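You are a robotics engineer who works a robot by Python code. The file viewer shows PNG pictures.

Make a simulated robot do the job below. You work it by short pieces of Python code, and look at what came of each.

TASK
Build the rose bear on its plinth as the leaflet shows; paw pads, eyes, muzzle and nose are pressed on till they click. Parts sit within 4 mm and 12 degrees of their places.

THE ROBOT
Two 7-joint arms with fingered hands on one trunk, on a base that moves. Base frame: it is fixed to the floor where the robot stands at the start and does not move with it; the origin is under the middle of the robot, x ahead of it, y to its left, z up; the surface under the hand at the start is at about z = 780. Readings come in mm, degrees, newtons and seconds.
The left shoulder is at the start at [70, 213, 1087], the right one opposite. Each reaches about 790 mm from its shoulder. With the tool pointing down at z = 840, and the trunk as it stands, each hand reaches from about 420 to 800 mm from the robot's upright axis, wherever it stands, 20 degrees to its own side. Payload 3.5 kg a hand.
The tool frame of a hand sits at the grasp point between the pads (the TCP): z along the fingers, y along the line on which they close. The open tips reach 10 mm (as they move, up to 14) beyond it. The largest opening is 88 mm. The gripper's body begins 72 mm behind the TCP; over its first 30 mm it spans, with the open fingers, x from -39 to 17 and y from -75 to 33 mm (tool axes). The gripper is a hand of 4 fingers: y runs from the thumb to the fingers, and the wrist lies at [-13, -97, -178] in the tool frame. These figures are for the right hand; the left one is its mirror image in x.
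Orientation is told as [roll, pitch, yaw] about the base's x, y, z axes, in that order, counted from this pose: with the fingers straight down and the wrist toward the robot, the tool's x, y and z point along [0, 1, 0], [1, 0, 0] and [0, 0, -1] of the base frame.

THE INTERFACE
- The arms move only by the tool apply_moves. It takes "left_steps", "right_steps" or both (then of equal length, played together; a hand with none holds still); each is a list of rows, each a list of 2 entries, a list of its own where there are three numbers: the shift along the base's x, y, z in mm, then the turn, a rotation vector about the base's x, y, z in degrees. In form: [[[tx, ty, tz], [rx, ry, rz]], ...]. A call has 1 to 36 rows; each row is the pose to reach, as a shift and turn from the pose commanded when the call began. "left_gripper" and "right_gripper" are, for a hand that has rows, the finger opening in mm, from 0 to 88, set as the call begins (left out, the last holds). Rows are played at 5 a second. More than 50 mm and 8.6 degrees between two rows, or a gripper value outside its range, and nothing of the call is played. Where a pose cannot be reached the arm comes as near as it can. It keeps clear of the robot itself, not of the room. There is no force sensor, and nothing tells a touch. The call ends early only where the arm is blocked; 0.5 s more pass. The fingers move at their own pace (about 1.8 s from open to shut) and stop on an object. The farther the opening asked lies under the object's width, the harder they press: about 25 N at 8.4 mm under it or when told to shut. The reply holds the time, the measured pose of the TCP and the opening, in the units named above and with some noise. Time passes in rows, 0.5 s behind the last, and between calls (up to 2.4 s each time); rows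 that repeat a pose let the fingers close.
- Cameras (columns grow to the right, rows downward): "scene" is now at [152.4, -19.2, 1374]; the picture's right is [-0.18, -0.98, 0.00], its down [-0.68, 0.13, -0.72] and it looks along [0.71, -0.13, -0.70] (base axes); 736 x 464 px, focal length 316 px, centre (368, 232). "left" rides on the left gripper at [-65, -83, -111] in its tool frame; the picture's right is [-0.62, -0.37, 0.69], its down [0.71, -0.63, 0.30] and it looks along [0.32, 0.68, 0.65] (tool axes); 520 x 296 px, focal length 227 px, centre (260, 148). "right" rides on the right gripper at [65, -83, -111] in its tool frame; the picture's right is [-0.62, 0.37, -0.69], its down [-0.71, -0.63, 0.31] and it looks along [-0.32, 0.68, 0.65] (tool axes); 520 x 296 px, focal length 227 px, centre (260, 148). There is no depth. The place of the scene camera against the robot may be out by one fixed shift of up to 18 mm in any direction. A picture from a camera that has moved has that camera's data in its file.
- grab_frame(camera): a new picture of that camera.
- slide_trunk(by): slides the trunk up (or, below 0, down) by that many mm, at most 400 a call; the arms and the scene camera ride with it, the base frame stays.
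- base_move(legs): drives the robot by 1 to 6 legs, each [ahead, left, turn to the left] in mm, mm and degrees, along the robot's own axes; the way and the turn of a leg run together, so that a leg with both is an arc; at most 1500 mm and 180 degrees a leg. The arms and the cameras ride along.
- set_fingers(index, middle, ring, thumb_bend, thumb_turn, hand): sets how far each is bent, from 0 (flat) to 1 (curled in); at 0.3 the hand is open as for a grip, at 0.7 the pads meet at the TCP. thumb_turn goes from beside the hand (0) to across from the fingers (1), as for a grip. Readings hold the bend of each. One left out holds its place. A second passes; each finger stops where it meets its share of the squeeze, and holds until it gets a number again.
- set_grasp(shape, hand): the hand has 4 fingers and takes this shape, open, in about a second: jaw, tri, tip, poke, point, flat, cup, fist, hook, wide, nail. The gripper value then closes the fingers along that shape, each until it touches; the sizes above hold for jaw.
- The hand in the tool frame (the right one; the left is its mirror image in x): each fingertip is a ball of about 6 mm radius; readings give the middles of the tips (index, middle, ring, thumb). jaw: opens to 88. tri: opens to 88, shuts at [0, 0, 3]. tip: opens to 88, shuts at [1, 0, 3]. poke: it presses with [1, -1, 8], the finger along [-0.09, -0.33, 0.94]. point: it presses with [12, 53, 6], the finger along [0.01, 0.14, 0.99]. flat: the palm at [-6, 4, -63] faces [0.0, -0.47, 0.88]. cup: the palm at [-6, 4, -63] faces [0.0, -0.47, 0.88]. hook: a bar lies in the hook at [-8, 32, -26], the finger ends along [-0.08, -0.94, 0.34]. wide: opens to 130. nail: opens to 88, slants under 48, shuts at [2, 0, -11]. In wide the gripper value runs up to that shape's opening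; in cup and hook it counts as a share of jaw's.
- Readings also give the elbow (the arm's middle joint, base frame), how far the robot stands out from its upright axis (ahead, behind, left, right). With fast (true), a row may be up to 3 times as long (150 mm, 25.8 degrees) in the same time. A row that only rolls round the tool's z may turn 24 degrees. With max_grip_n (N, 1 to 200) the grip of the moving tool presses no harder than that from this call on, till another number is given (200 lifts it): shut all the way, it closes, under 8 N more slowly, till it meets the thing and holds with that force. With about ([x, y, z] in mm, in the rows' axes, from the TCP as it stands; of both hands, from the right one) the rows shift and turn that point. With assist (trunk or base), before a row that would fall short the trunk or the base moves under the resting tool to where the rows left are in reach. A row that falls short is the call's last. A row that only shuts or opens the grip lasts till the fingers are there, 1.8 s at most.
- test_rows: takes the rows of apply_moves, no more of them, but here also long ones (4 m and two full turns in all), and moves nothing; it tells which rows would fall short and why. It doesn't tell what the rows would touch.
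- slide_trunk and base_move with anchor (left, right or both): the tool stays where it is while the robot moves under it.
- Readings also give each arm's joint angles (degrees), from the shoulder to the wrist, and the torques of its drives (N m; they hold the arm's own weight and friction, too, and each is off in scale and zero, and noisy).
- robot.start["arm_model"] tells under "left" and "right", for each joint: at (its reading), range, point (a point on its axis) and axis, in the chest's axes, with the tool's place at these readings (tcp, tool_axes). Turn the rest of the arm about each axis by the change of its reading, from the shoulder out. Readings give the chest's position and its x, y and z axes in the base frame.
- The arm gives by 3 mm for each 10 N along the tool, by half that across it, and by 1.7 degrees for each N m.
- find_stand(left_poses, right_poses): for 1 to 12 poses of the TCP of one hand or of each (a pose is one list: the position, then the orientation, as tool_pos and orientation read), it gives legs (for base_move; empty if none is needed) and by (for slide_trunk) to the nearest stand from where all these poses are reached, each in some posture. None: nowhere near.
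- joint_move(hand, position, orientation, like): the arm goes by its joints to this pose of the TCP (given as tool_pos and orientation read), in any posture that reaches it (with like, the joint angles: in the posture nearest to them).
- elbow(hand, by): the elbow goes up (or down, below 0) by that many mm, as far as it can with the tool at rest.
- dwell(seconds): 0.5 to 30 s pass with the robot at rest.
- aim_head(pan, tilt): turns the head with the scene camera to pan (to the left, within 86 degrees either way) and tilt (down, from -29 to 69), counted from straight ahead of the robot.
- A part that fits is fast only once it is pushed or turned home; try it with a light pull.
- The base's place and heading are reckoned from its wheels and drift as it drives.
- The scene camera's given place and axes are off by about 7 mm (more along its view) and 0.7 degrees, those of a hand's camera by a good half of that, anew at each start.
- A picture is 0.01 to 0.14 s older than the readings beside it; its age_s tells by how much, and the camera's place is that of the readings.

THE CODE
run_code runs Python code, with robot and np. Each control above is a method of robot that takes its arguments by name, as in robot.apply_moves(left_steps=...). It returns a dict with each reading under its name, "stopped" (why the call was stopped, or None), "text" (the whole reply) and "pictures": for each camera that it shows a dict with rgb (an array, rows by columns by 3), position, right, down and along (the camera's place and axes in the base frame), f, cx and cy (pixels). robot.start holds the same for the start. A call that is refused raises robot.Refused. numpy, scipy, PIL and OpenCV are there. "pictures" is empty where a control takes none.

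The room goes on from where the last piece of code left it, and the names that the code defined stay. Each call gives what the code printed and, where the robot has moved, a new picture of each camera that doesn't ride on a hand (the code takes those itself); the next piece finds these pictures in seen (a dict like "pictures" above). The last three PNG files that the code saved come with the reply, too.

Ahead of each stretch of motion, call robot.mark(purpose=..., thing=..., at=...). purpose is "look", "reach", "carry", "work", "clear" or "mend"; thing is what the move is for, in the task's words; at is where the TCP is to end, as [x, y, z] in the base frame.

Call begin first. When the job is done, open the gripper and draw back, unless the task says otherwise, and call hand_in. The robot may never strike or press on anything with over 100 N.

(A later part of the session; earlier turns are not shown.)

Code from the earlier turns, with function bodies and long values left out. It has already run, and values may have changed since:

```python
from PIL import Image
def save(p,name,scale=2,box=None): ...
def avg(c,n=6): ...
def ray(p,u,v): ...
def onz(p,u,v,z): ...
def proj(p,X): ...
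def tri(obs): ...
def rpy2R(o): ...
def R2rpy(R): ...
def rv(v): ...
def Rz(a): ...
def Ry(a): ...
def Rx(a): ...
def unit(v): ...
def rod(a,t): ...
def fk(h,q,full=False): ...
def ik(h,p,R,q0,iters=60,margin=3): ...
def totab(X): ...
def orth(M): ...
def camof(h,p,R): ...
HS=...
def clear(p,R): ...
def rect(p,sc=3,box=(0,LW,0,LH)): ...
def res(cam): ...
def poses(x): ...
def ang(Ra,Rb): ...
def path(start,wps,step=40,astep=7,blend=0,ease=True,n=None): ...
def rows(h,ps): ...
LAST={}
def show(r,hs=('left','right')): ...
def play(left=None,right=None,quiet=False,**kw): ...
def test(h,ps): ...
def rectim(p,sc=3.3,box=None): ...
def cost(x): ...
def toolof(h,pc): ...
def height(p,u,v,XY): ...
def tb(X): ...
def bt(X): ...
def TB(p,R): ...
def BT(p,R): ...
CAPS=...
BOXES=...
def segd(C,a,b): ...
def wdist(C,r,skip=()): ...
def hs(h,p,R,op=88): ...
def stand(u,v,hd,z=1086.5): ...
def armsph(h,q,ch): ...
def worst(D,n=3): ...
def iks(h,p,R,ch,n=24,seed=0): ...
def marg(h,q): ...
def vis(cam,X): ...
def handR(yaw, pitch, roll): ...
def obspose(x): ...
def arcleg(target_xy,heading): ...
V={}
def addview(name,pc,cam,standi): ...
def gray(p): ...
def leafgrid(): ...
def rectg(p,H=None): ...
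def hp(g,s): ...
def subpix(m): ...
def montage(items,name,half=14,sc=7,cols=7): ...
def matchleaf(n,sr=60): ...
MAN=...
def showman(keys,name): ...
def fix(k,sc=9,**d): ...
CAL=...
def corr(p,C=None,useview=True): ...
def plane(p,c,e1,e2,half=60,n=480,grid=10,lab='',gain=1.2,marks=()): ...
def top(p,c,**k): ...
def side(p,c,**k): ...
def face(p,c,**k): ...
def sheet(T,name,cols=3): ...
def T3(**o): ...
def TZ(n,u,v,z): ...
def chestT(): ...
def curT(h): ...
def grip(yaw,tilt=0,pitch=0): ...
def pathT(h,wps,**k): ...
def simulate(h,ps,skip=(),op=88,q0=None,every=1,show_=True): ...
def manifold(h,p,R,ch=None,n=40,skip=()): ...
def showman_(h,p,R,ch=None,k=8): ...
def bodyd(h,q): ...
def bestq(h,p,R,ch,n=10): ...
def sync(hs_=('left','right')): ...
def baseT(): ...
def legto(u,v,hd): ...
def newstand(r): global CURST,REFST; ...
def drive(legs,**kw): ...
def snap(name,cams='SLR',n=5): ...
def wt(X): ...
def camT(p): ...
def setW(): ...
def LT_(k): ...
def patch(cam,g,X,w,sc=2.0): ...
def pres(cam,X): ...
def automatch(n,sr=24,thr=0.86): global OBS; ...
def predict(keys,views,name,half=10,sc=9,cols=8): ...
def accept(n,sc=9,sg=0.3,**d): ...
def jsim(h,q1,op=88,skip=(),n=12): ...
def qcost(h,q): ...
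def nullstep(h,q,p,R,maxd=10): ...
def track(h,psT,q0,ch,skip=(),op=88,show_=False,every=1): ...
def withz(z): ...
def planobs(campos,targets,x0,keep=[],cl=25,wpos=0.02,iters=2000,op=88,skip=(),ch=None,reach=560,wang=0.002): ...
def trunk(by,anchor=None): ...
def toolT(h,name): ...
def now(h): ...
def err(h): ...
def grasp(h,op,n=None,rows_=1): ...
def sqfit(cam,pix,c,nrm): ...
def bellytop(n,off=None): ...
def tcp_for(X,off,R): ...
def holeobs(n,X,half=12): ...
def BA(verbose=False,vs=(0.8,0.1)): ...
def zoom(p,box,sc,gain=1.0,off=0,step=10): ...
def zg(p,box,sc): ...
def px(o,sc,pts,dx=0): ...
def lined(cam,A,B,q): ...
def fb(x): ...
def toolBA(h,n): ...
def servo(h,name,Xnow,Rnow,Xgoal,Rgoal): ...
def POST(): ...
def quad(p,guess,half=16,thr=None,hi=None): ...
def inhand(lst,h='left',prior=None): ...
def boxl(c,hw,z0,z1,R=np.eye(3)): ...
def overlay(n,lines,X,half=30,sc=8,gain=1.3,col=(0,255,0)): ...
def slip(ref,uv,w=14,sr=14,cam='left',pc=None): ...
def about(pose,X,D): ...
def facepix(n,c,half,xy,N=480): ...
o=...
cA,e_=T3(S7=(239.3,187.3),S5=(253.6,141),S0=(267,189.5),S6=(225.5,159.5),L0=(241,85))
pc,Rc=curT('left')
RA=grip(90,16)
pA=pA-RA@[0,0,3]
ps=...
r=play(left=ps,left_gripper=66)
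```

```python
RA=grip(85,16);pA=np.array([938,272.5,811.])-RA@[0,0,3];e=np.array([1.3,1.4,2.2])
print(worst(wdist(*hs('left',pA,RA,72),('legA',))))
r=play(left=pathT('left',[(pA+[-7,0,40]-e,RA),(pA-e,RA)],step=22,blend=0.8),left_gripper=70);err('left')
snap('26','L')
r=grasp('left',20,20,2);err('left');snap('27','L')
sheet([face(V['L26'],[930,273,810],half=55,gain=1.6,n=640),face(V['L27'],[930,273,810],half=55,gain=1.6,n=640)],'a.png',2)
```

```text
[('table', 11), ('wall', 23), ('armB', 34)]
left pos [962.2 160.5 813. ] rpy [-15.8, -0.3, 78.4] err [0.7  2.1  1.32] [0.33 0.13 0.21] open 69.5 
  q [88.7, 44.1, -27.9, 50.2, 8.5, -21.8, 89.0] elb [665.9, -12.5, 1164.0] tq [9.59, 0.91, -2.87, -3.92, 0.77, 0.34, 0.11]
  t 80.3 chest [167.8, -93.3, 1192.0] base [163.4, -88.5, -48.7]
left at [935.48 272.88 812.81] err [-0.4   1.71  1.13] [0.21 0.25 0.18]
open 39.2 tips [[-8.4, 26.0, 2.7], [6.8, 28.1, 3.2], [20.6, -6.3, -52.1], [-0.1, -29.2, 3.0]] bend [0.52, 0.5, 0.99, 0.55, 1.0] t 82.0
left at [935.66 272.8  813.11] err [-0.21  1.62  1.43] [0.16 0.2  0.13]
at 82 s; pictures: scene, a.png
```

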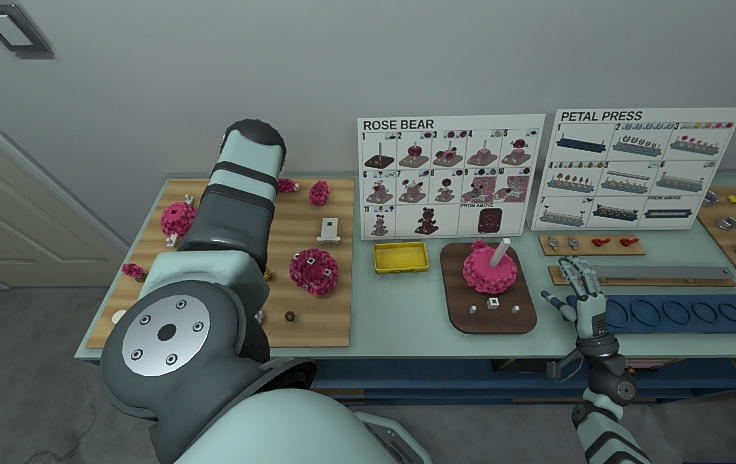

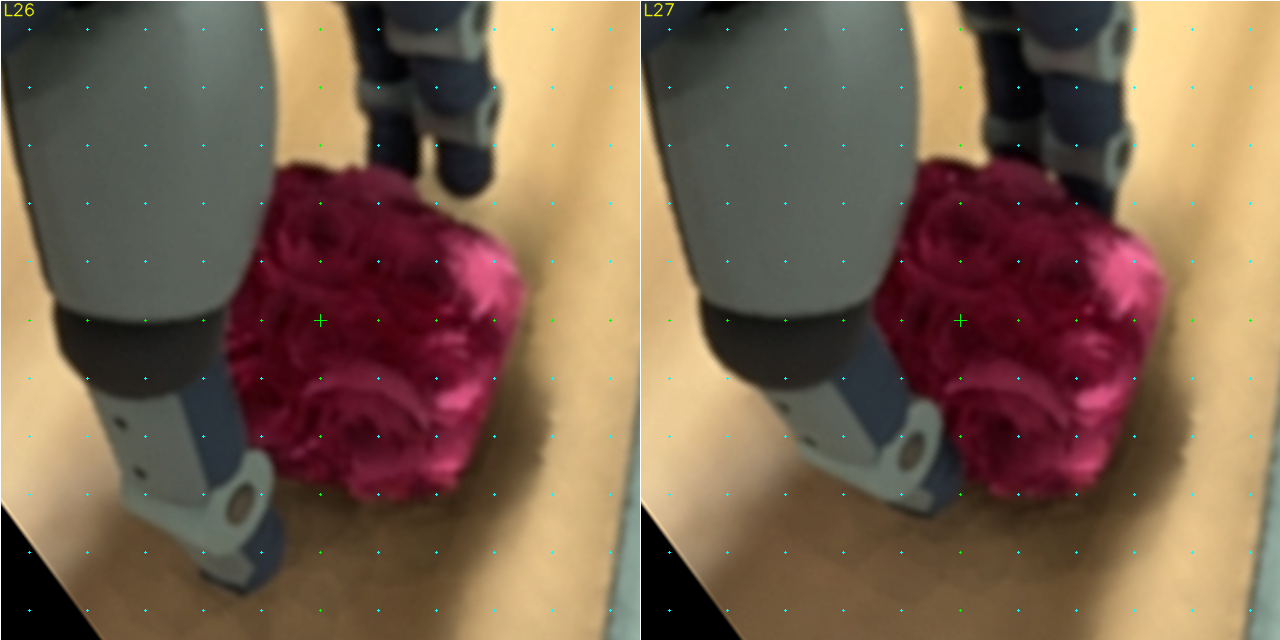

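```python
del CAPS['legA'];pA27,RA27=toolT('left','L27')
pc,Rc=curT('left');RL=grip(-90,16);pv=np.array([560,-362,950.]);pgL=LT_('pegL')
ps=pathT('left',[(pc+[-15,-5,90],Rc),([800,90,985],grip(35,16)),([700,-120,990],grip(-25,16)),([600,-290,975],grip(-72,16)),(pv,RL)],blend=1.2,astep=7.6)
print(len(ps));t=test('left',ps+[TB(pgL+[-8,0,50],RL),TB(pgL+[-8,0,3],RL)]);print(t)
print(track('left',[BT(*q) for q in ps],LAST['left_joint angles'],chestT(),op=60,show_=True,every=3)[1])
if t.startswith('every'):
    robot.mark(purpose="carry",thing="leg",at=tb(pgL+[-8,0,3]).round().tolist())
    r=play(left=ps);err('left');print(r['left_fingertips'])
    snap('28','LR',8);automatch('R28');automatch('L28');BA();save(V['R28'],'a.png',2.5);save(V['L28'],'b.png',2.5)
    predict(['pegT','sock','pegR','pegL','posttop','barhole','screw'],['L28'],'c.png',half=14,sc=7,cols=7)
```

```text
27
every row is in reach
left fingertips at the last pose, as now bent (base frame): [[504.0, -414.0, 822.0], [518.0, -418.0, 818.0], [550.0, -387.0, 867.0], [518.0, -360.0, 820.0]]
0 [932. 269. 832.] [ 97.  47. -22.  55.  19. -18.  77.] 0.0 [('wall', 29), ('table', 29)] [('wall', 95)] 260
3 [897. 231. 914.] [119.  32. -46.  86.   4.  -6.  79.] 0.0 [('wall', 79), ('armB', 98)] [('wall', 144)] 238
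6 [844. 155. 954.] [133.  21. -50. 111.  -3.  12.  59.] 0.0 [('wall', 124), ('armB', 140)] [('head', 214)] 209
9 [795.  76. 982.] [140.  12. -54. 127. -18.  22.  37.] 0.0 [('head', 130), ('legC', 152)] [('head', 221)] 166
12 [756.  -3. 987.] [143.   8. -52. 134. -32.  25.  14.] 0.0 [('head', 110), ('leaflet', 120)] [('head', 219)] 148
15 [718. -82. 989.] [147.   8. -43. 136. -37.  22.  -5.] 0.0 [('leaflet', 114), ('head', 123)] [('head', 221)] 140
18 [ 675. -162.  986.] [151.  15. -25. 134. -28.  16. -19.] 0.0 [('leaflet', 145), ('tray', 160)] [('head', 227)] 151
21 [ 628. -243.  979.] [146.  34.   7. 127.  -1.   7. -33.] 0.0 [('post', 87), ('belly', 116)] [('head', 245)] 214
24 [ 579. -328.  961.] [119.  39.  46. 113.  20.  -3. -51.] 0.1 [('post', 28), ('belly', 71)] [('post', 180)] 238
26 [ 560. -362.  950.] [114.  32.  48. 105.  17.  -9. -55.] 0.0 [('post', 53), ('belly', 73)] [('post', 147)] 228
[ -0.   8.  28.  95. 137.]
left pos [ 513.6 -423.3  950.2] rpy [-16.1, -0.1, -96.5] err [0.38 2.45 0.2 ] [-0.09  0.11  0.31] open 38.9 
  q [130.0, -9.0, -6.9, 104.0, -46.1, -2.3, -25.9] elb [496.4, -210.8, 1356.6] tq [13.06, 2.25, -1.12, -3.13, -0.83, 0.21, 0.12]
  t 88.6 chest [165.1, -94.4, 1191.1] base [163.4, -88.5, -48.7]
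left at [ 559.76 -359.35  952.09] err [-0.24  2.65  2.09] [-0.1   0.23  0.13]
[[-8.4, 26.0, 2.7], [8.4, 28.0, 2.5], [21.0, -4.3, -55.2], [0.2, -27.6, 3.5]]
R28 141 141 shift px [-0.09  0.06]
L28 few 3
at 89 s; pictures: scene, a.png, b.png, c.png
```

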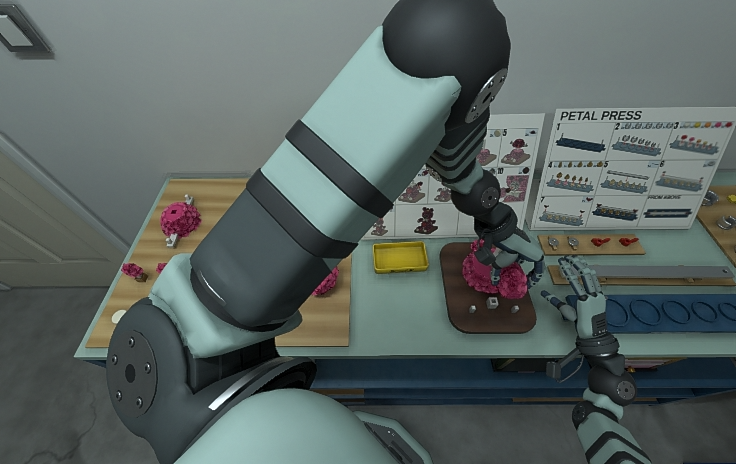

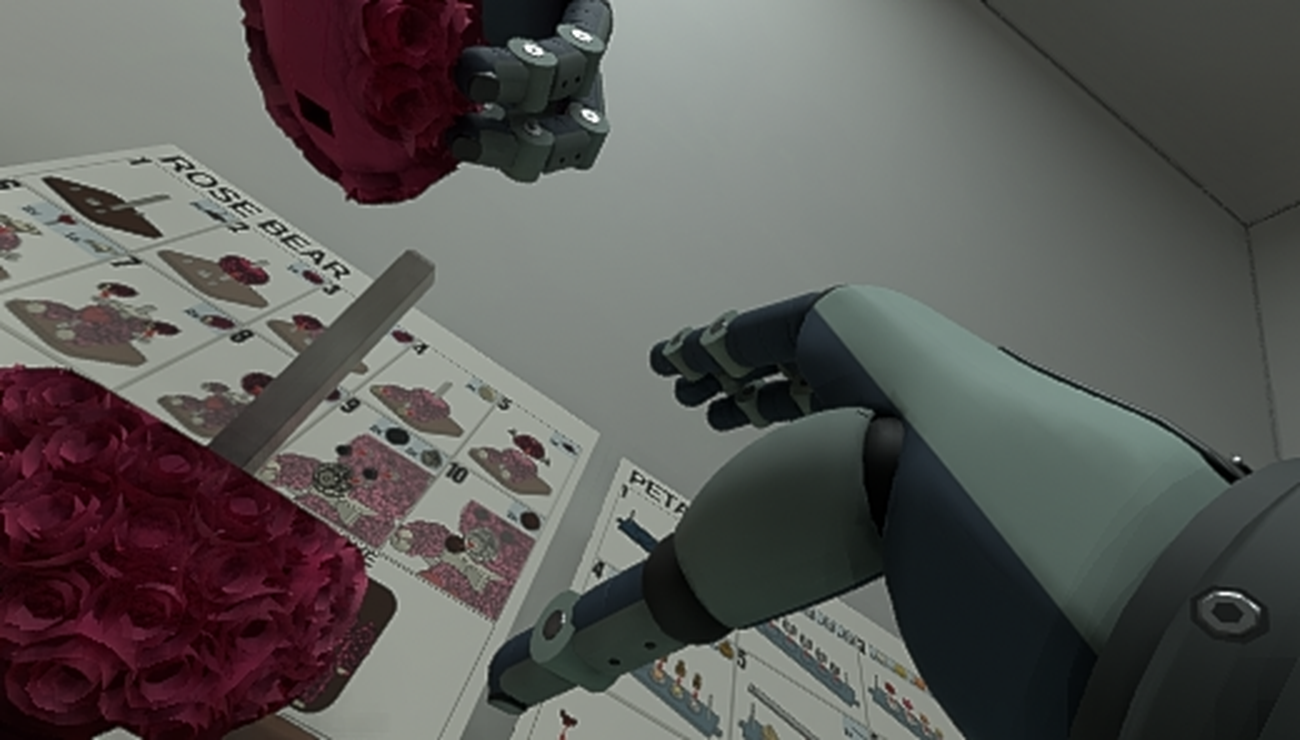

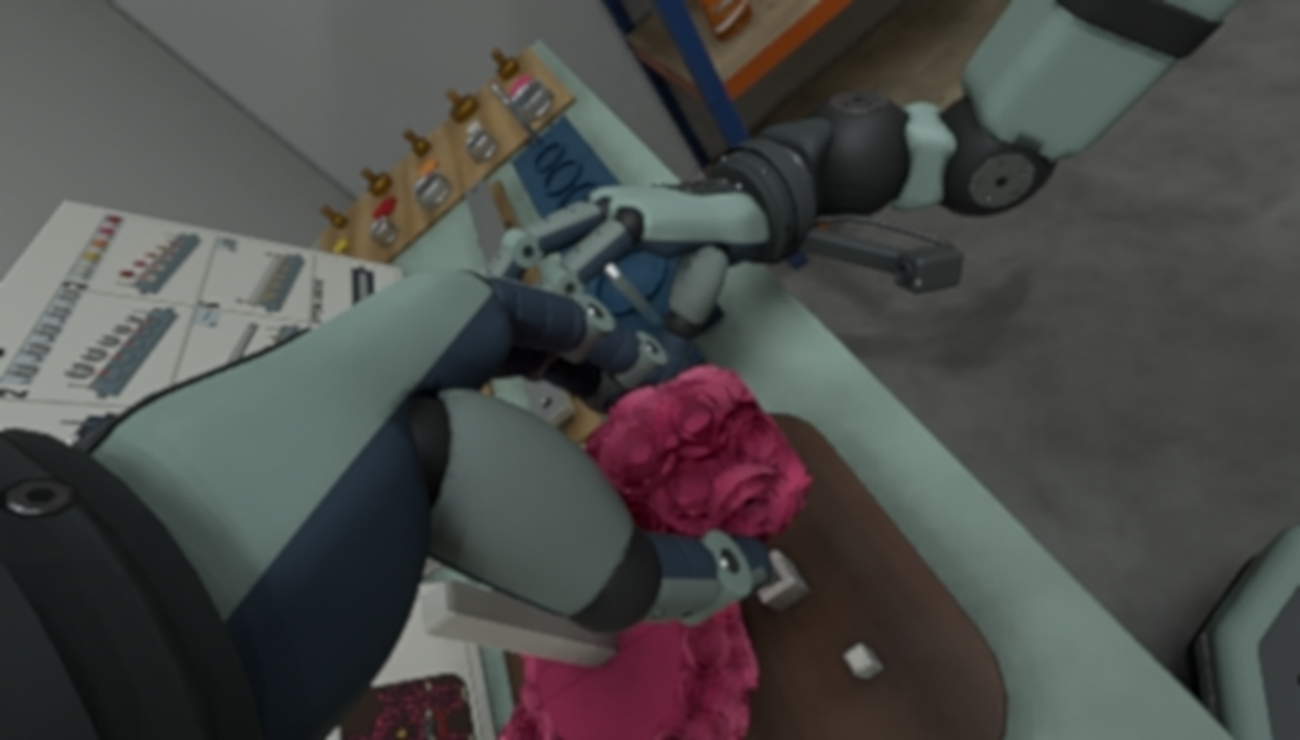

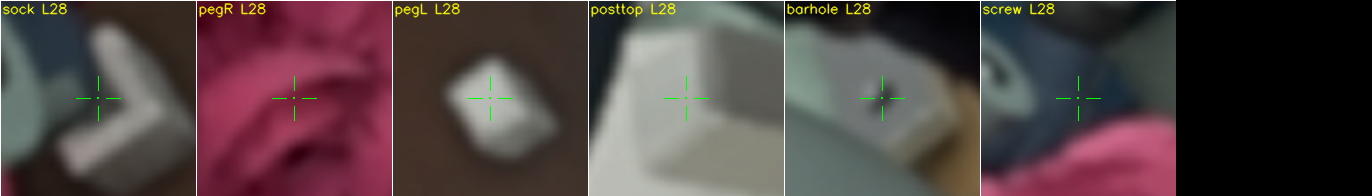

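```python
accept('L28',sc=7,pegL=(-4,-3),barhole=(2,0));BA();print(CAL['view']['L28'])
slip('L27',(280,178),w=16,pc=V['L28'])
p,R=toolBA('left','L28');zb=p[2]-25.8
g=onz(camT(V['R28']),126,45.3,zb);m,s,a=holeobs('R28',g,14);print(p,m,s,a)
sheet([top(V['R28'],m,half=45,grid=5,gain=2.8,n=640),top(V['R28'],m,half=10,grid=2,gain=2.8,n=640)],'a.png',2)
sheet([overlay('L28',boxl([*POST()[:2],0],5.9,860,950)+boxl([*pgL[:2],0],3.85,797.5,818),[650,-373,930],50,6),overlay('L28',boxl([*pgL[:2],0],3.85,797.5,818),pgL,20,15)],'b.png',2)
```

```text
[-0.13  0.46  0.32 -0.01 -0.    0.02]
slip px [ 3.15 -1.6 ] 0.37
[ 559.61 -358.89  952.43] [ 567.58 -360.35  926.63] 7.905046861787676 -2.714601500603692
at 89 s; pictures: a.png, b.png
```

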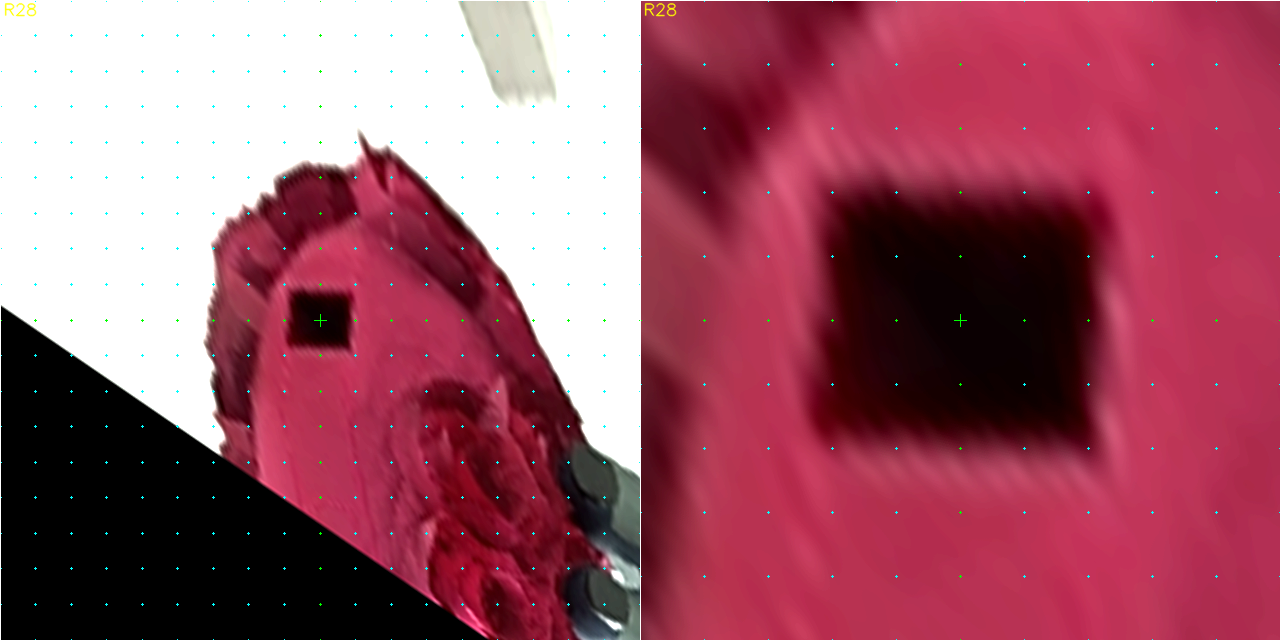

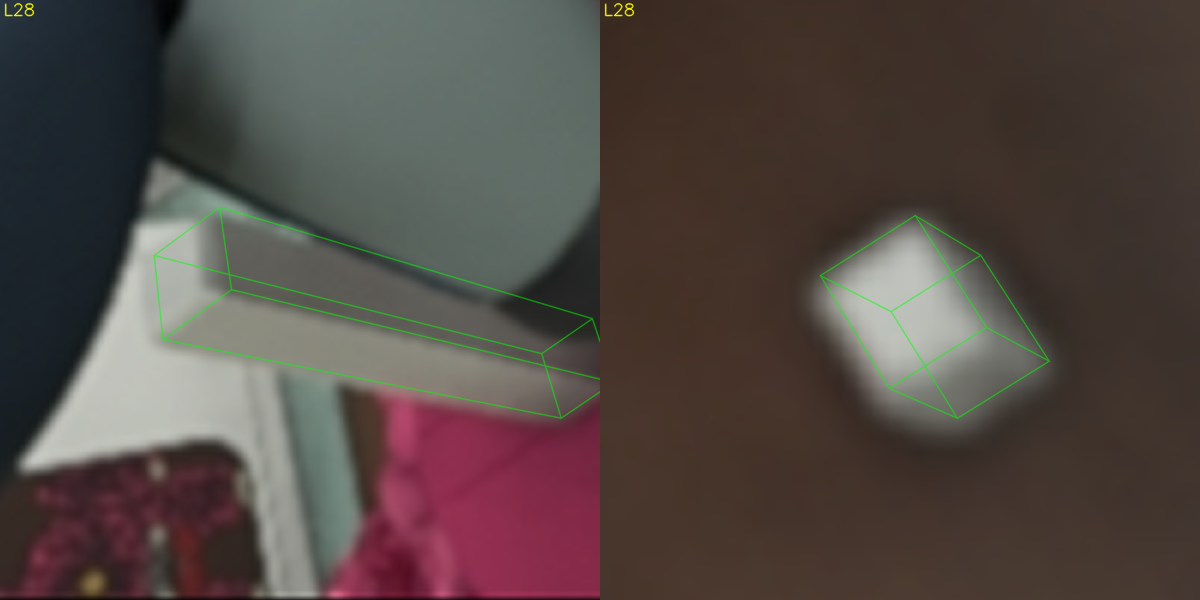

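```python
def cmp(a,b,box,sc=6,name='a.png',ga=1.6,gb=1.3):
    A=zoom(V[a],box,sc,ga).copy();B=zoom(V[b],box,sc,gb).copy()
    for t in(A,B):
        for x in range(0,t.shape[1],10*sc):
            for y in range(0,t.shape[0],10*sc): t[max(y-1,0):y+2,max(x-1,0):x+2]=(0,255,0)
    Image.fromarray(np.hstack([A,B])).save(name)
cmp('L27','L28',(225,135,335,235),7,ga=2)
```

```text
at 89 s; pictures: a.png
```

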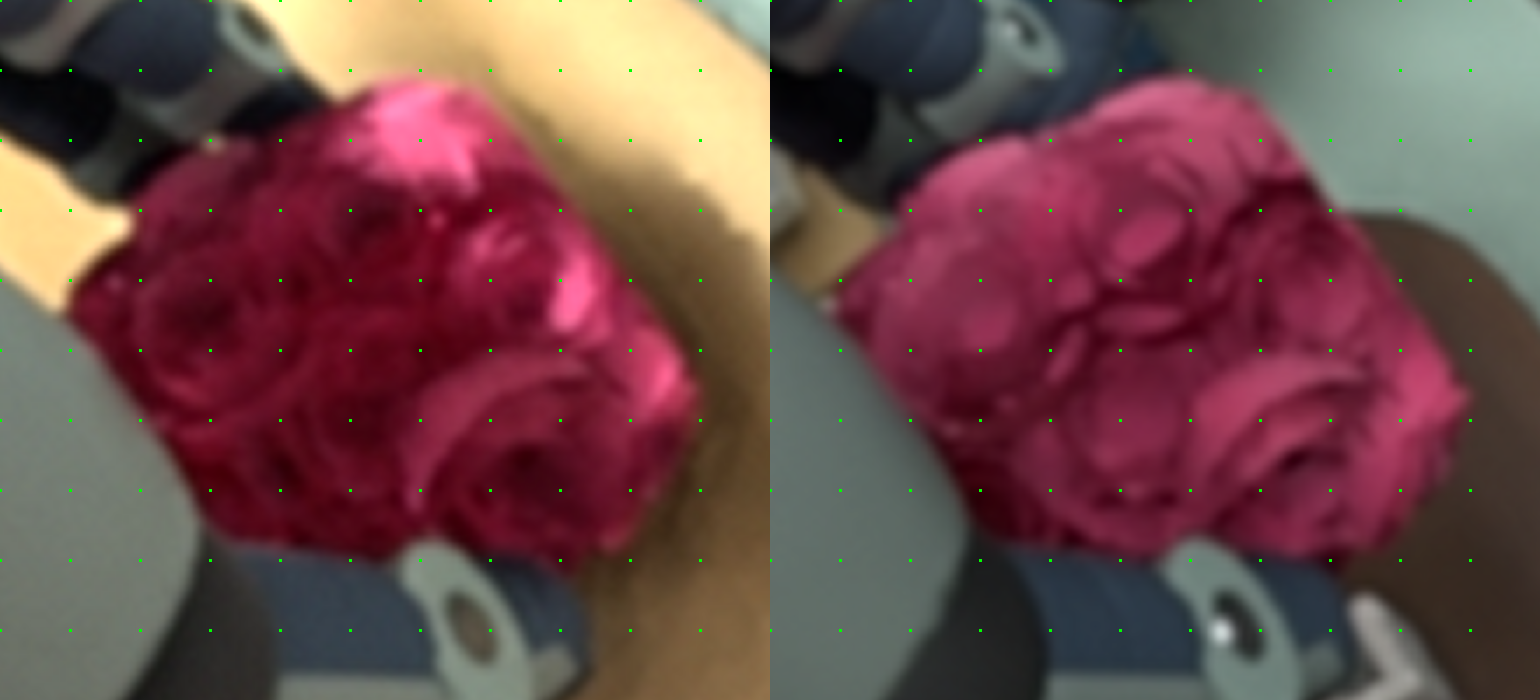

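```python
Xh=np.array([568.5,-359.7,927.2]);offH=R.T@(Xh-p);pgL=LT_('pegL')
pn,Rn=servo('left','L28',Xh,Rz(-2.7),[pgL[0],pgL[1],820.5+6],np.eye(3))
r=play(left=pathT('left',[(pn+[-3,0,45],Rn),(pn,Rn)],blend=0.8,step=28));err('left')
snap('29','LS',6);automatch('S29');BA();save(V['L29'],'b.png',2.5)
predict(['pegT','sock','pegR','pegL','posttop','barhole','screw'],['L29'],'c.png',half=14,sc=7,cols=7)
p,R=toolBA('left','L29');print(p+R@offH,pgL)
sheet([side(V['S29'],pgL,half=45,gain=1.5,grid=5),overlay('L29',boxl([*pgL[:2],0],3.85,797.5,818),pgL-[0,0,12],30,8,2)],'a.png',2)
```

```text
left pos [ 514.8 -390.4  849.9] rpy [-16.2, -0.1, -94.2] err [0.62 3.34 0.6 ] [-0.09  0.21 -0.09] open 38.9 
  q [114.3, -6.7, -9.2, 103.6, -46.1, 9.4, -35.0] elb [531.8, -232.5, 1284.9] tq [14.04, 0.58, -0.6, -1.33, -0.75, 0.28, 0.06]
  t 90.3 chest [165.1, -94.4, 1190.9] base [163.4, -88.5, -48.7]
left at [ 556.5  -326.08  850.16] err [-0.65  4.    0.86] [ 0.    0.19 -0.16]
S29 89 87 shift px [ 0.12 -0.18]
[ 565.42 -326.46  824.93] [ 565.69 -327.38  818.64]
at 90 s; pictures: scene, b.png, c.png, a.png
```

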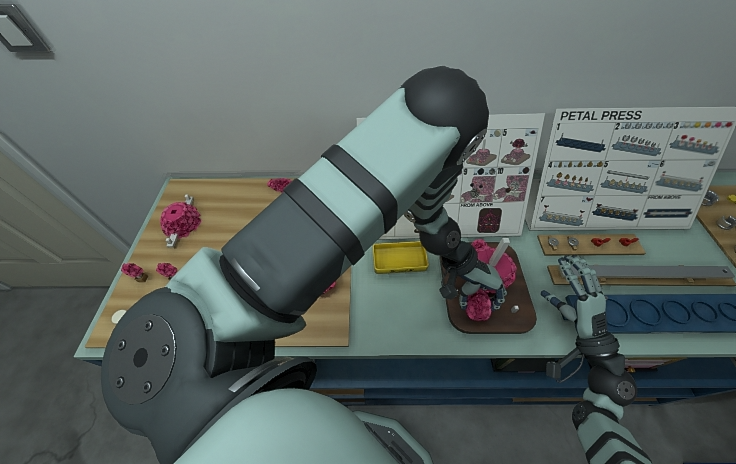

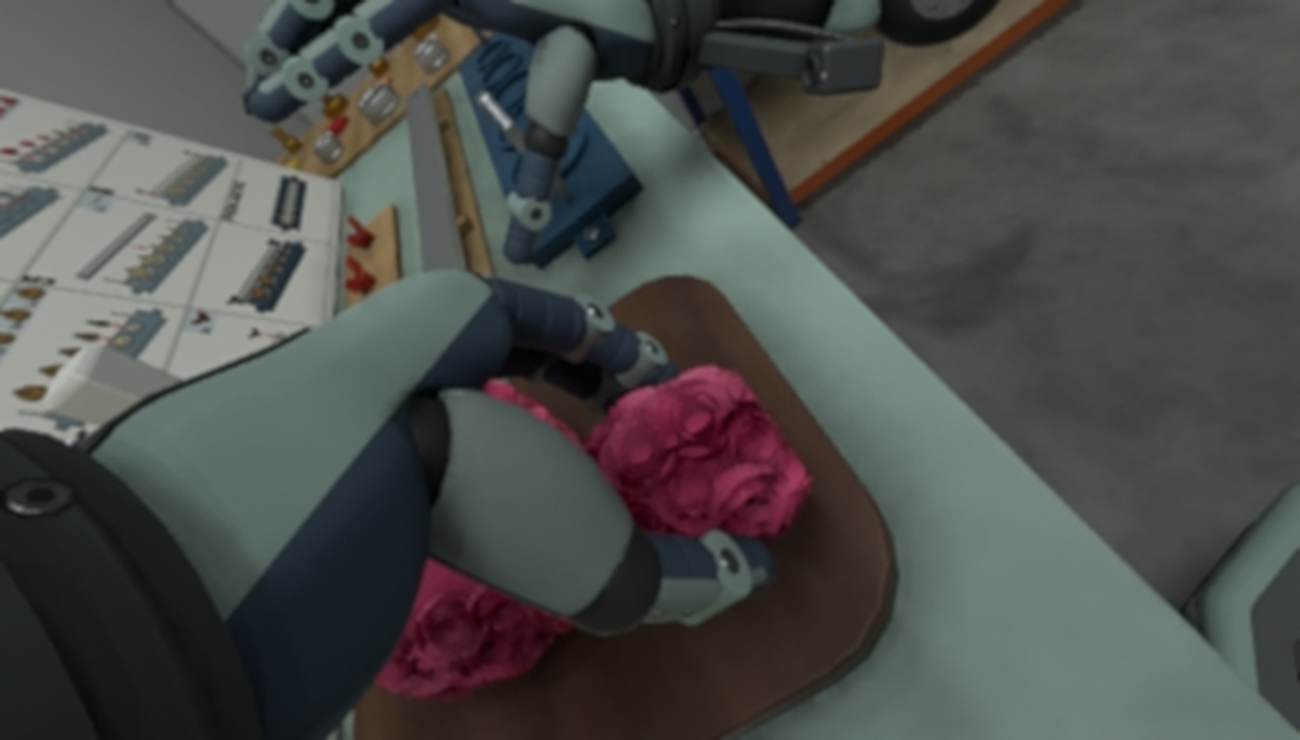

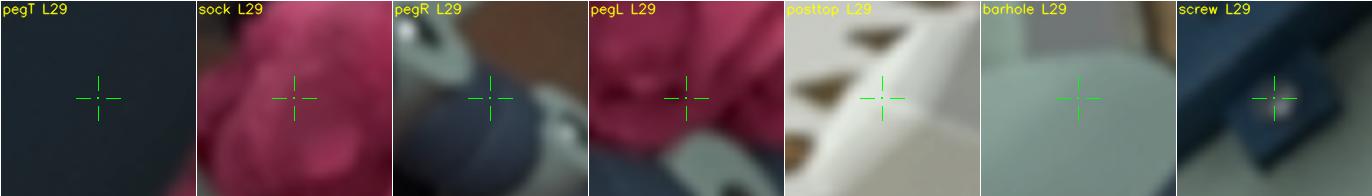

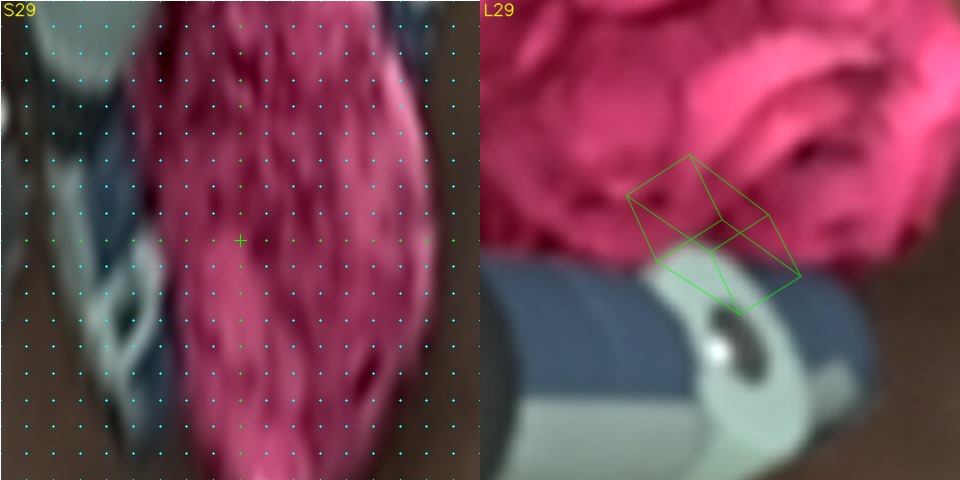

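```python
def lower(Xh,target,zs,e0,tol=1.9):
    """zs: lists of heights for the held point; stops when the hand is pushed back"""
    pc,Rc=curT('left');pc=pc+[target[0]-Xh[0],target[1]-Xh[1],0]
    for zz in zs:
        r=play(left=[TB(pc+[0,0,z-Xh[2]],Rc) for z in zz],quiet=True);e=err('left');print('  tq',r['left_joint torques'],'height',zz[-1]+e[2]-e0[2])
        if e[2]-e0[2]>tol: print('pushed back');return False
    return True
e0=err('left');Xh=p+R@offH
robot.mark(purpose="carry",thing="leg",at=tb(curT('left')[0]-[0,0,28]).round().tolist())
ok=lower(Xh,pgL,[(823,820,817,814.5),(809,803,798.5,795.5)],e0);slip('L29',(280,178),w=16)
```

```text
left at [ 556.5  -326.07  850.16] err [-0.65  4.    0.86] [ 0.    0.19 -0.16]
left at [ 557.48 -328.03  840.79] err [0.07 2.96 1.92] [ 0.09  0.27 -0.09]
  tq [13.97, 0.19, -0.15, -2.23, -0.99, 0.5, 0.11] height 815.5618654783224
left at [ 556.92 -328.2   822.4 ] err [-0.49  2.79  2.54] [ 0.05  0.34 -0.17]
  tq [12.97, -0.04, 0.23, -2.0, -0.81, 0.36, 0.11] height 797.1742397570653
slip px [-0.12  0.8 ] 0.95
at 94 s; pictures: scene
```

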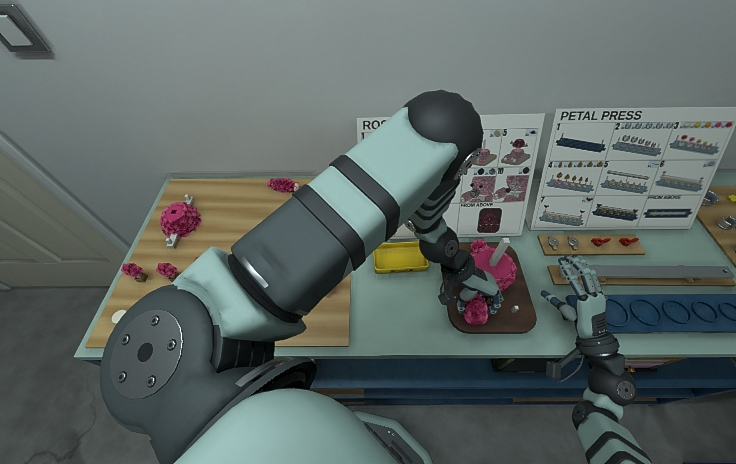

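```python
pc,Rc=curT('left')
robot.mark(purpose="work",thing="leg",at=tb(pc).round().tolist())
r=play(left=[TB(pc-[0,0,2],Rc)],quiet=True);err('left');print(r['left_joint torques'])
robot.mark(purpose="clear",thing="leg",at=tb(pc+[0,0,90]).round().tolist())
r=play(left=[TB(pc+[-0.5,1,1],Rc),TB(pc+[-1,2,3],Rc)],left_gripper=52,quiet=True);print(r['left_opening'])
CAPS['legL']=([555,-327.5,820],[585,-327.5,820],25)
RC=grip(-96.5,-15);pC=np.array([898.5,42.6,810.8])-RC@[0,0,3]
ps=pathT('left',[(pc+[-6,4,75],Rc),([640,-200,960],grip(-90,5)),([790,20,965],grip(-95,-10)),(pC+[-20,3,80],RC)],blend=1.2)
print(len(ps),test('left',ps+[TB(pC,RC)]))
print(track('left',[BT(*q) for q in ps],LAST['left_joint angles'],chestT(),op=60,show_=True,every=2,skip=('legL',))[1])
```

```text
left at [ 557.76 -328.78  822.74] err [0.35 2.21 4.87] [ 0.06  0.25 -0.12]
[11.55, 0.43, -0.38, -1.35, -0.67, 0.2, -0.02]
46.3
18 every row is in reach
left fingertips at the last pose, as now bent (base frame): [[885.0, -88.0, 809.0], [897.0, -94.0, 813.0], [904.0, -60.0, 874.0], [906.0, -32.0, 813.0]]
0 [ 557. -326.  841.] [113.   2.   0. 104. -35.   7. -41.] 0.0 [('belly', 6), ('post', 27)] [('post', 107)] 178
2 [ 569. -303.  898.] [123.  20.  13. 113. -16.   1. -51.] 0.0 [('post', 25), ('belly', 30)] [('post', 154)] 207
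4 [ 603. -253.  932.] [130.  41.  21. 119.   5.  -4. -66.] 0.0 [('post', 58), ('belly', 70)] [('post', 213)] 238
6 [ 643. -196.  954.] [134.  63.  32. 121.  28.  -8. -82.] 0.0 [('post', 117), ('belly', 125)] [('head', 218)] 260
8 [ 684. -135.  961.] [130.  81.  47. 118.  47. -12. -99.] 0.0 [('head', 117), ('tray', 138)] [('leaflet', 205)] 269
10 [726. -74. 963.] [ 115.   91.   68.  111.   58.  -16. -116.] 0.0 [('head', 101), ('leaflet', 112)] [('leaflet', 202)] 267
12 [769. -15. 961.] [  96.   95.   87.  101.   60.  -21. -132.] 0.0 [('leaflet', 84), ('head', 116)] [('wall', 192)] 265
14 [818.  24. 939.] [  83.   93.   94.   87.   57.  -26. -146.] 0.0 [('leaflet', 73), ('bow', 103)] [('wall', 152)] 266
16 [868.  43. 902.] [  97.   85.   69.   69.   48.  -34. -154.] 0.0 [('legC', 60), ('leaflet', 73)] [('wall', 110)] 269
17 [878.  46. 894.] [ 103.   83.   58.   66.   43.  -38. -153.] 0.0 [('legC', 49), ('bow', 73)] [('wall', 102)] 270
[ -0.  18.   6. 102. 178.]
at 95 s; pictures: scene
```

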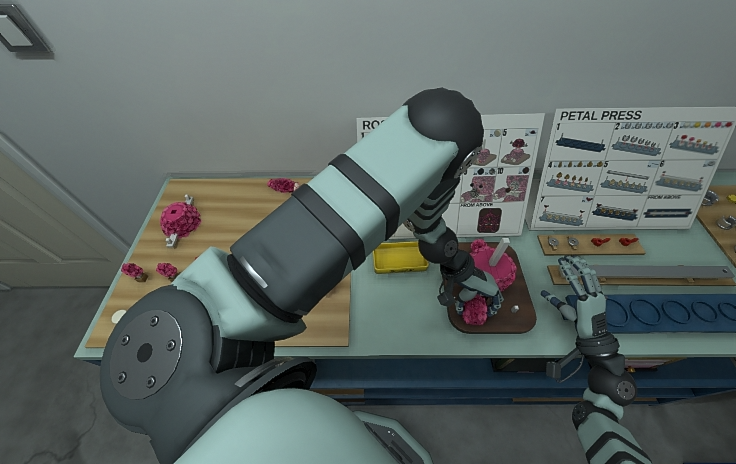

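```python
robot.mark(purpose="reach",thing="leg",at=tb(pC).round().tolist())
r=play(left=ps,left_gripper=68);err('left')
snap('30','LS');automatch('S30');BA();save(V['L30'],'a.png',2.5)
MAN['holeC']={n:(*uv,0.5) for n,uv in o.items()};BA()
sheet([top(V['L30'],[905,42,810],half=60,gain=1.4),face(V['L30'],LT_('holeC'),half=20,grid=2,gain=1.4),face(V['S30'],[566,-328,820],half=70,gain=1.4)],'b.png')
predict(['bowhole','holeC'],['L30'],'c.png',half=14,sc=7,cols=2)
```

```text
left pos [879.6 -54.6 893.2] rpy [14.8, -0.4, -103.2] err [ 2.55  4.04 -0.5 ] [-0.34  0.29  0.11] open 68.8 
  q [115.3, 54.4, -31.3, 59.1, -61.6, -30.2, -78.9] elb [661.3, 46.7, 1237.4] tq [9.47, -6.7, -0.33, -3.68, -0.66, 0.3, 0.05]
  t 99.0 chest [167.4, -91.5, 1191.3] base [163.4, -88.5, -48.7]
left at [877.77  49.5  893.37] err [ 0.04  3.81 -0.33] [-0.17  0.3  -0.01]
S30 216 215 shift px [ 0.16 -0.22]
at 99 s; pictures: scene, a.png, b.png, c.png
```

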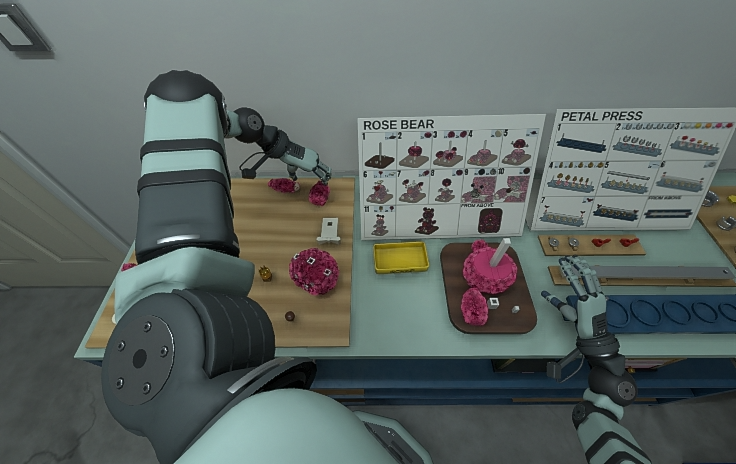

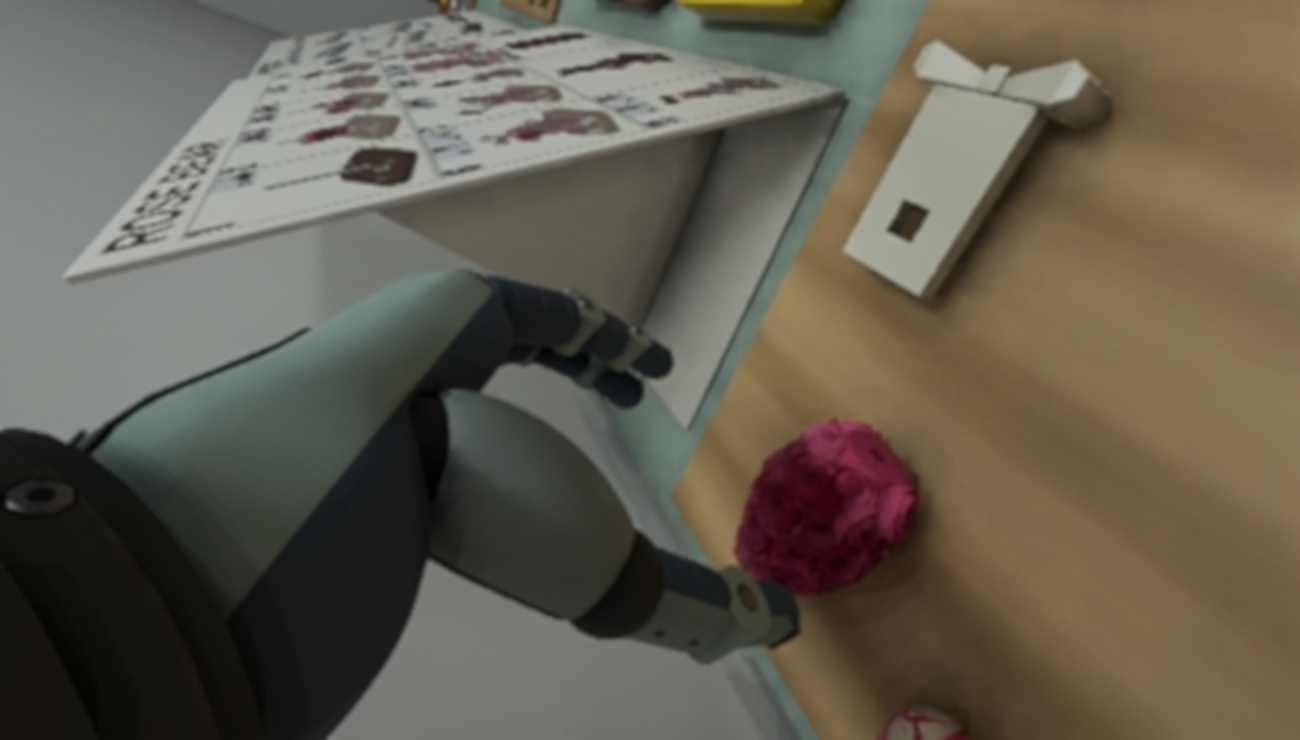

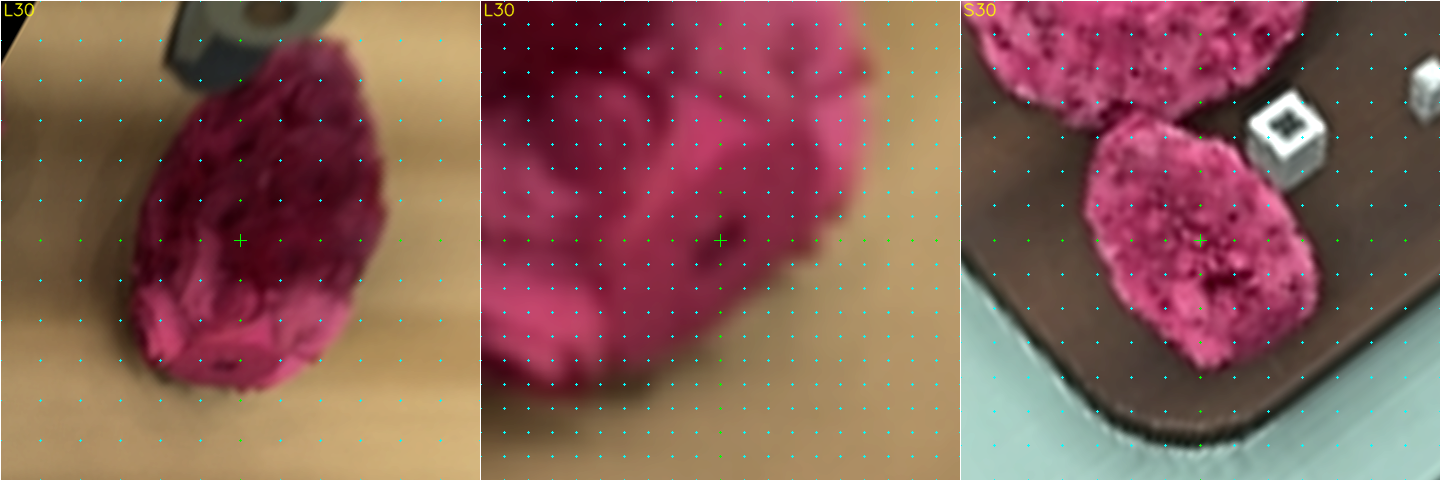

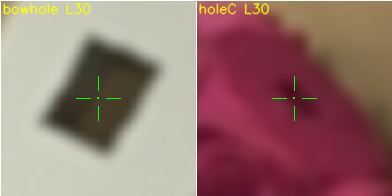

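```python
accept('L30',sc=7,bowhole=(2,-2),holeC=(2,1));BA()
RC=grip(-99.5,-15);pC=np.array([898,41.0,810.6])-RC@[0,0,3];e=np.array([0,3.5,0.8])
r=play(left=pathT('left',[(pC+[-6,1,40]-e,RC),(pC-e,RC)],step=22,blend=0.8));err('left')
snap('31','L')
r=grasp('left',20,20,2);err('left');snap('32','L')
cmp('L31','L32',(225,125,345,245),6,ga=1.6,gb=1.6)
p32,R32=toolT('left','L32');print(LT_('holeC'),R32.T@(LT_('holeC')-p32))
```

```text
left pos [897.6 -65.7 813.3] rpy [14.9, -0.3, -106.0] err [2.11 3.3  0.6 ] [-0.26  0.18  0.31] open 68.8 
  q [76.6, 60.7, 18.4, 32.8, -50.6, -46.1, -85.0] elb [654.7, 58.2, 1130.7] tq [9.5, 3.75, 0.63, -3.92, -0.75, 0.29, 0.13]
  t 100.8 chest [167.4, -91.5, 1191.3] base [163.4, -88.5, -48.7]
left at [897.94  42.28 813.3 ] err [0.71 4.65 0.6 ] [-0.07  0.09  0.26]
open 39.2 tips [[-8.8, 26.3, 4.3], [6.8, 27.8, 3.0], [21.1, -5.1, -54.2], [0.2, -27.5, 1.9]] bend [0.51, 0.5, 1.0, 0.55, 1.0] t 103.2
left at [896.7   40.42 813.97] err [-0.53  2.8   1.27] [-0.2   0.21  0.08]
[873.72  45.6  810.22] [-23.69  -1.36  -2.4 ]
at 103 s; pictures: scene, a.png
```

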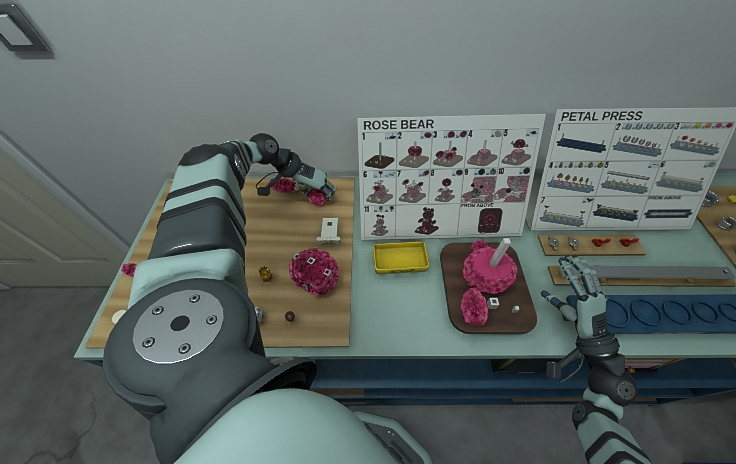

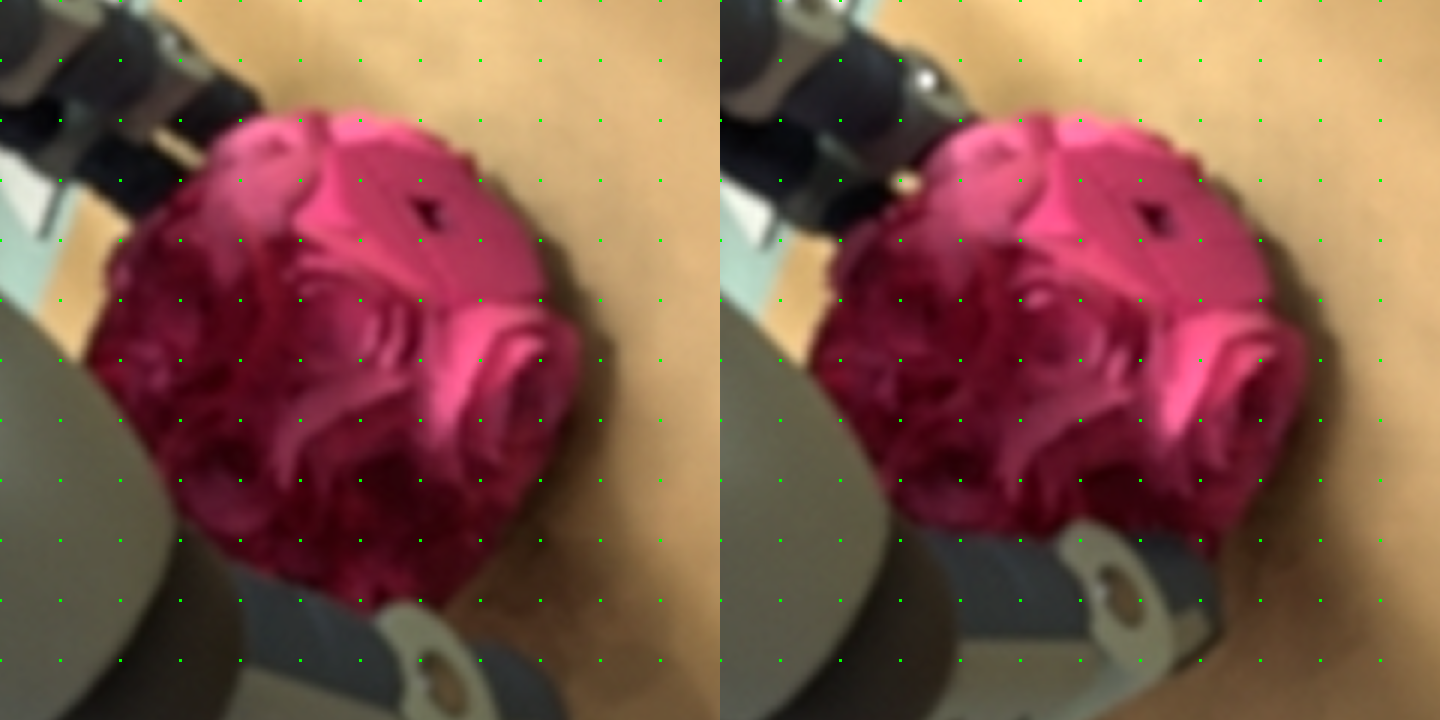

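```python
del CAPS['legC'];pc,Rc=curT('left');RR_=grip(-90,-15);pv=np.array([562,-392,935.]);pgR=LT_('pegR')
print(vis(camT(V['R28']),[pv+[8,0,-26],pv+[-24,0,-3]]))
ps=pathT('left',[(pc+[-20,3,85],Rc),([760,-10,975],grip(-92,-15)),([600,-260,965],RR_),(pv,RR_)],blend=1.2)
t=test('left',ps+[TB(pgR+[-8,0,50],RR_),TB(pgR+[-8,0,3],RR_)]);print(len(ps),t)
print(track('left',[BT(*q) for q in ps],LAST['left_joint angles'],chestT(),op=60)[1])
Cl,rl=hs('left',pv,RR_,44);Cr,rr=hs('right',*curT('right'));print((np.linalg.norm(Cl[:,None]-Cr[None],axis=2)-rl[:,None]-rr[None]).min())
if t.startswith('every'):
    robot.mark(purpose="carry",thing="leg",at=tb(pgR+[-8,0,3]).round().tolist())
    r=play(left=ps);err('left');print(r['left_fingertips'])
    snap('33','LR',8);automatch('R33');automatch('L33');BA();save(V['R33'],'a.png',2.5);save(V['L33'],'b.png',2.5)
    predict(['pegT','sock','pegR','posttop','barhole','screw'],['L33'],'c.png',half=14,sc=7,cols=7)
```

```text
(array([100.,  35.]), array([128.19, 112.38]))
19 every row is in reach
left fingertips at the last pose, as now bent (base frame): [[495.0, -506.0, 818.0], [509.0, -509.0, 822.0], [511.0, -476.0, 882.0], [509.0, -453.0, 821.0]]
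[ -0.  10.  32.  83. 168.]
19.502646742308976
left pos [ 510.9 -454.7  936.2] rpy [14.9, -0.1, -96.8] err [-0.78  1.14  1.2 ] [-0.09  0.11  0.01] open 39.1 
  q [134.3, -9.8, 20.1, 112.4, 0.8, 17.8, -34.8] elb [472.4, -210.8, 1372.3] tq [11.65, 4.04, 0.35, -2.67, -0.26, 0.52, 0.06]
  t 108.3 chest [165.8, -93.5, 1190.4] base [163.4, -88.5, -48.7]
left at [ 562.42 -390.79  936.94] err [0.42 1.21 1.94] [-0.08  0.11  0.06]
[[-8.8, 26.3, 4.3], [6.8, 27.8, 3.0], [21.1, -3.7, -55.0], [-1.2, -28.3, 1.4]]
R33 140 140 shift px [-0.04  0.07]
L33 13 10 shift px [-0.44  0.1 ]
at 108 s; pictures: scene, a.png, b.png, c.png
```

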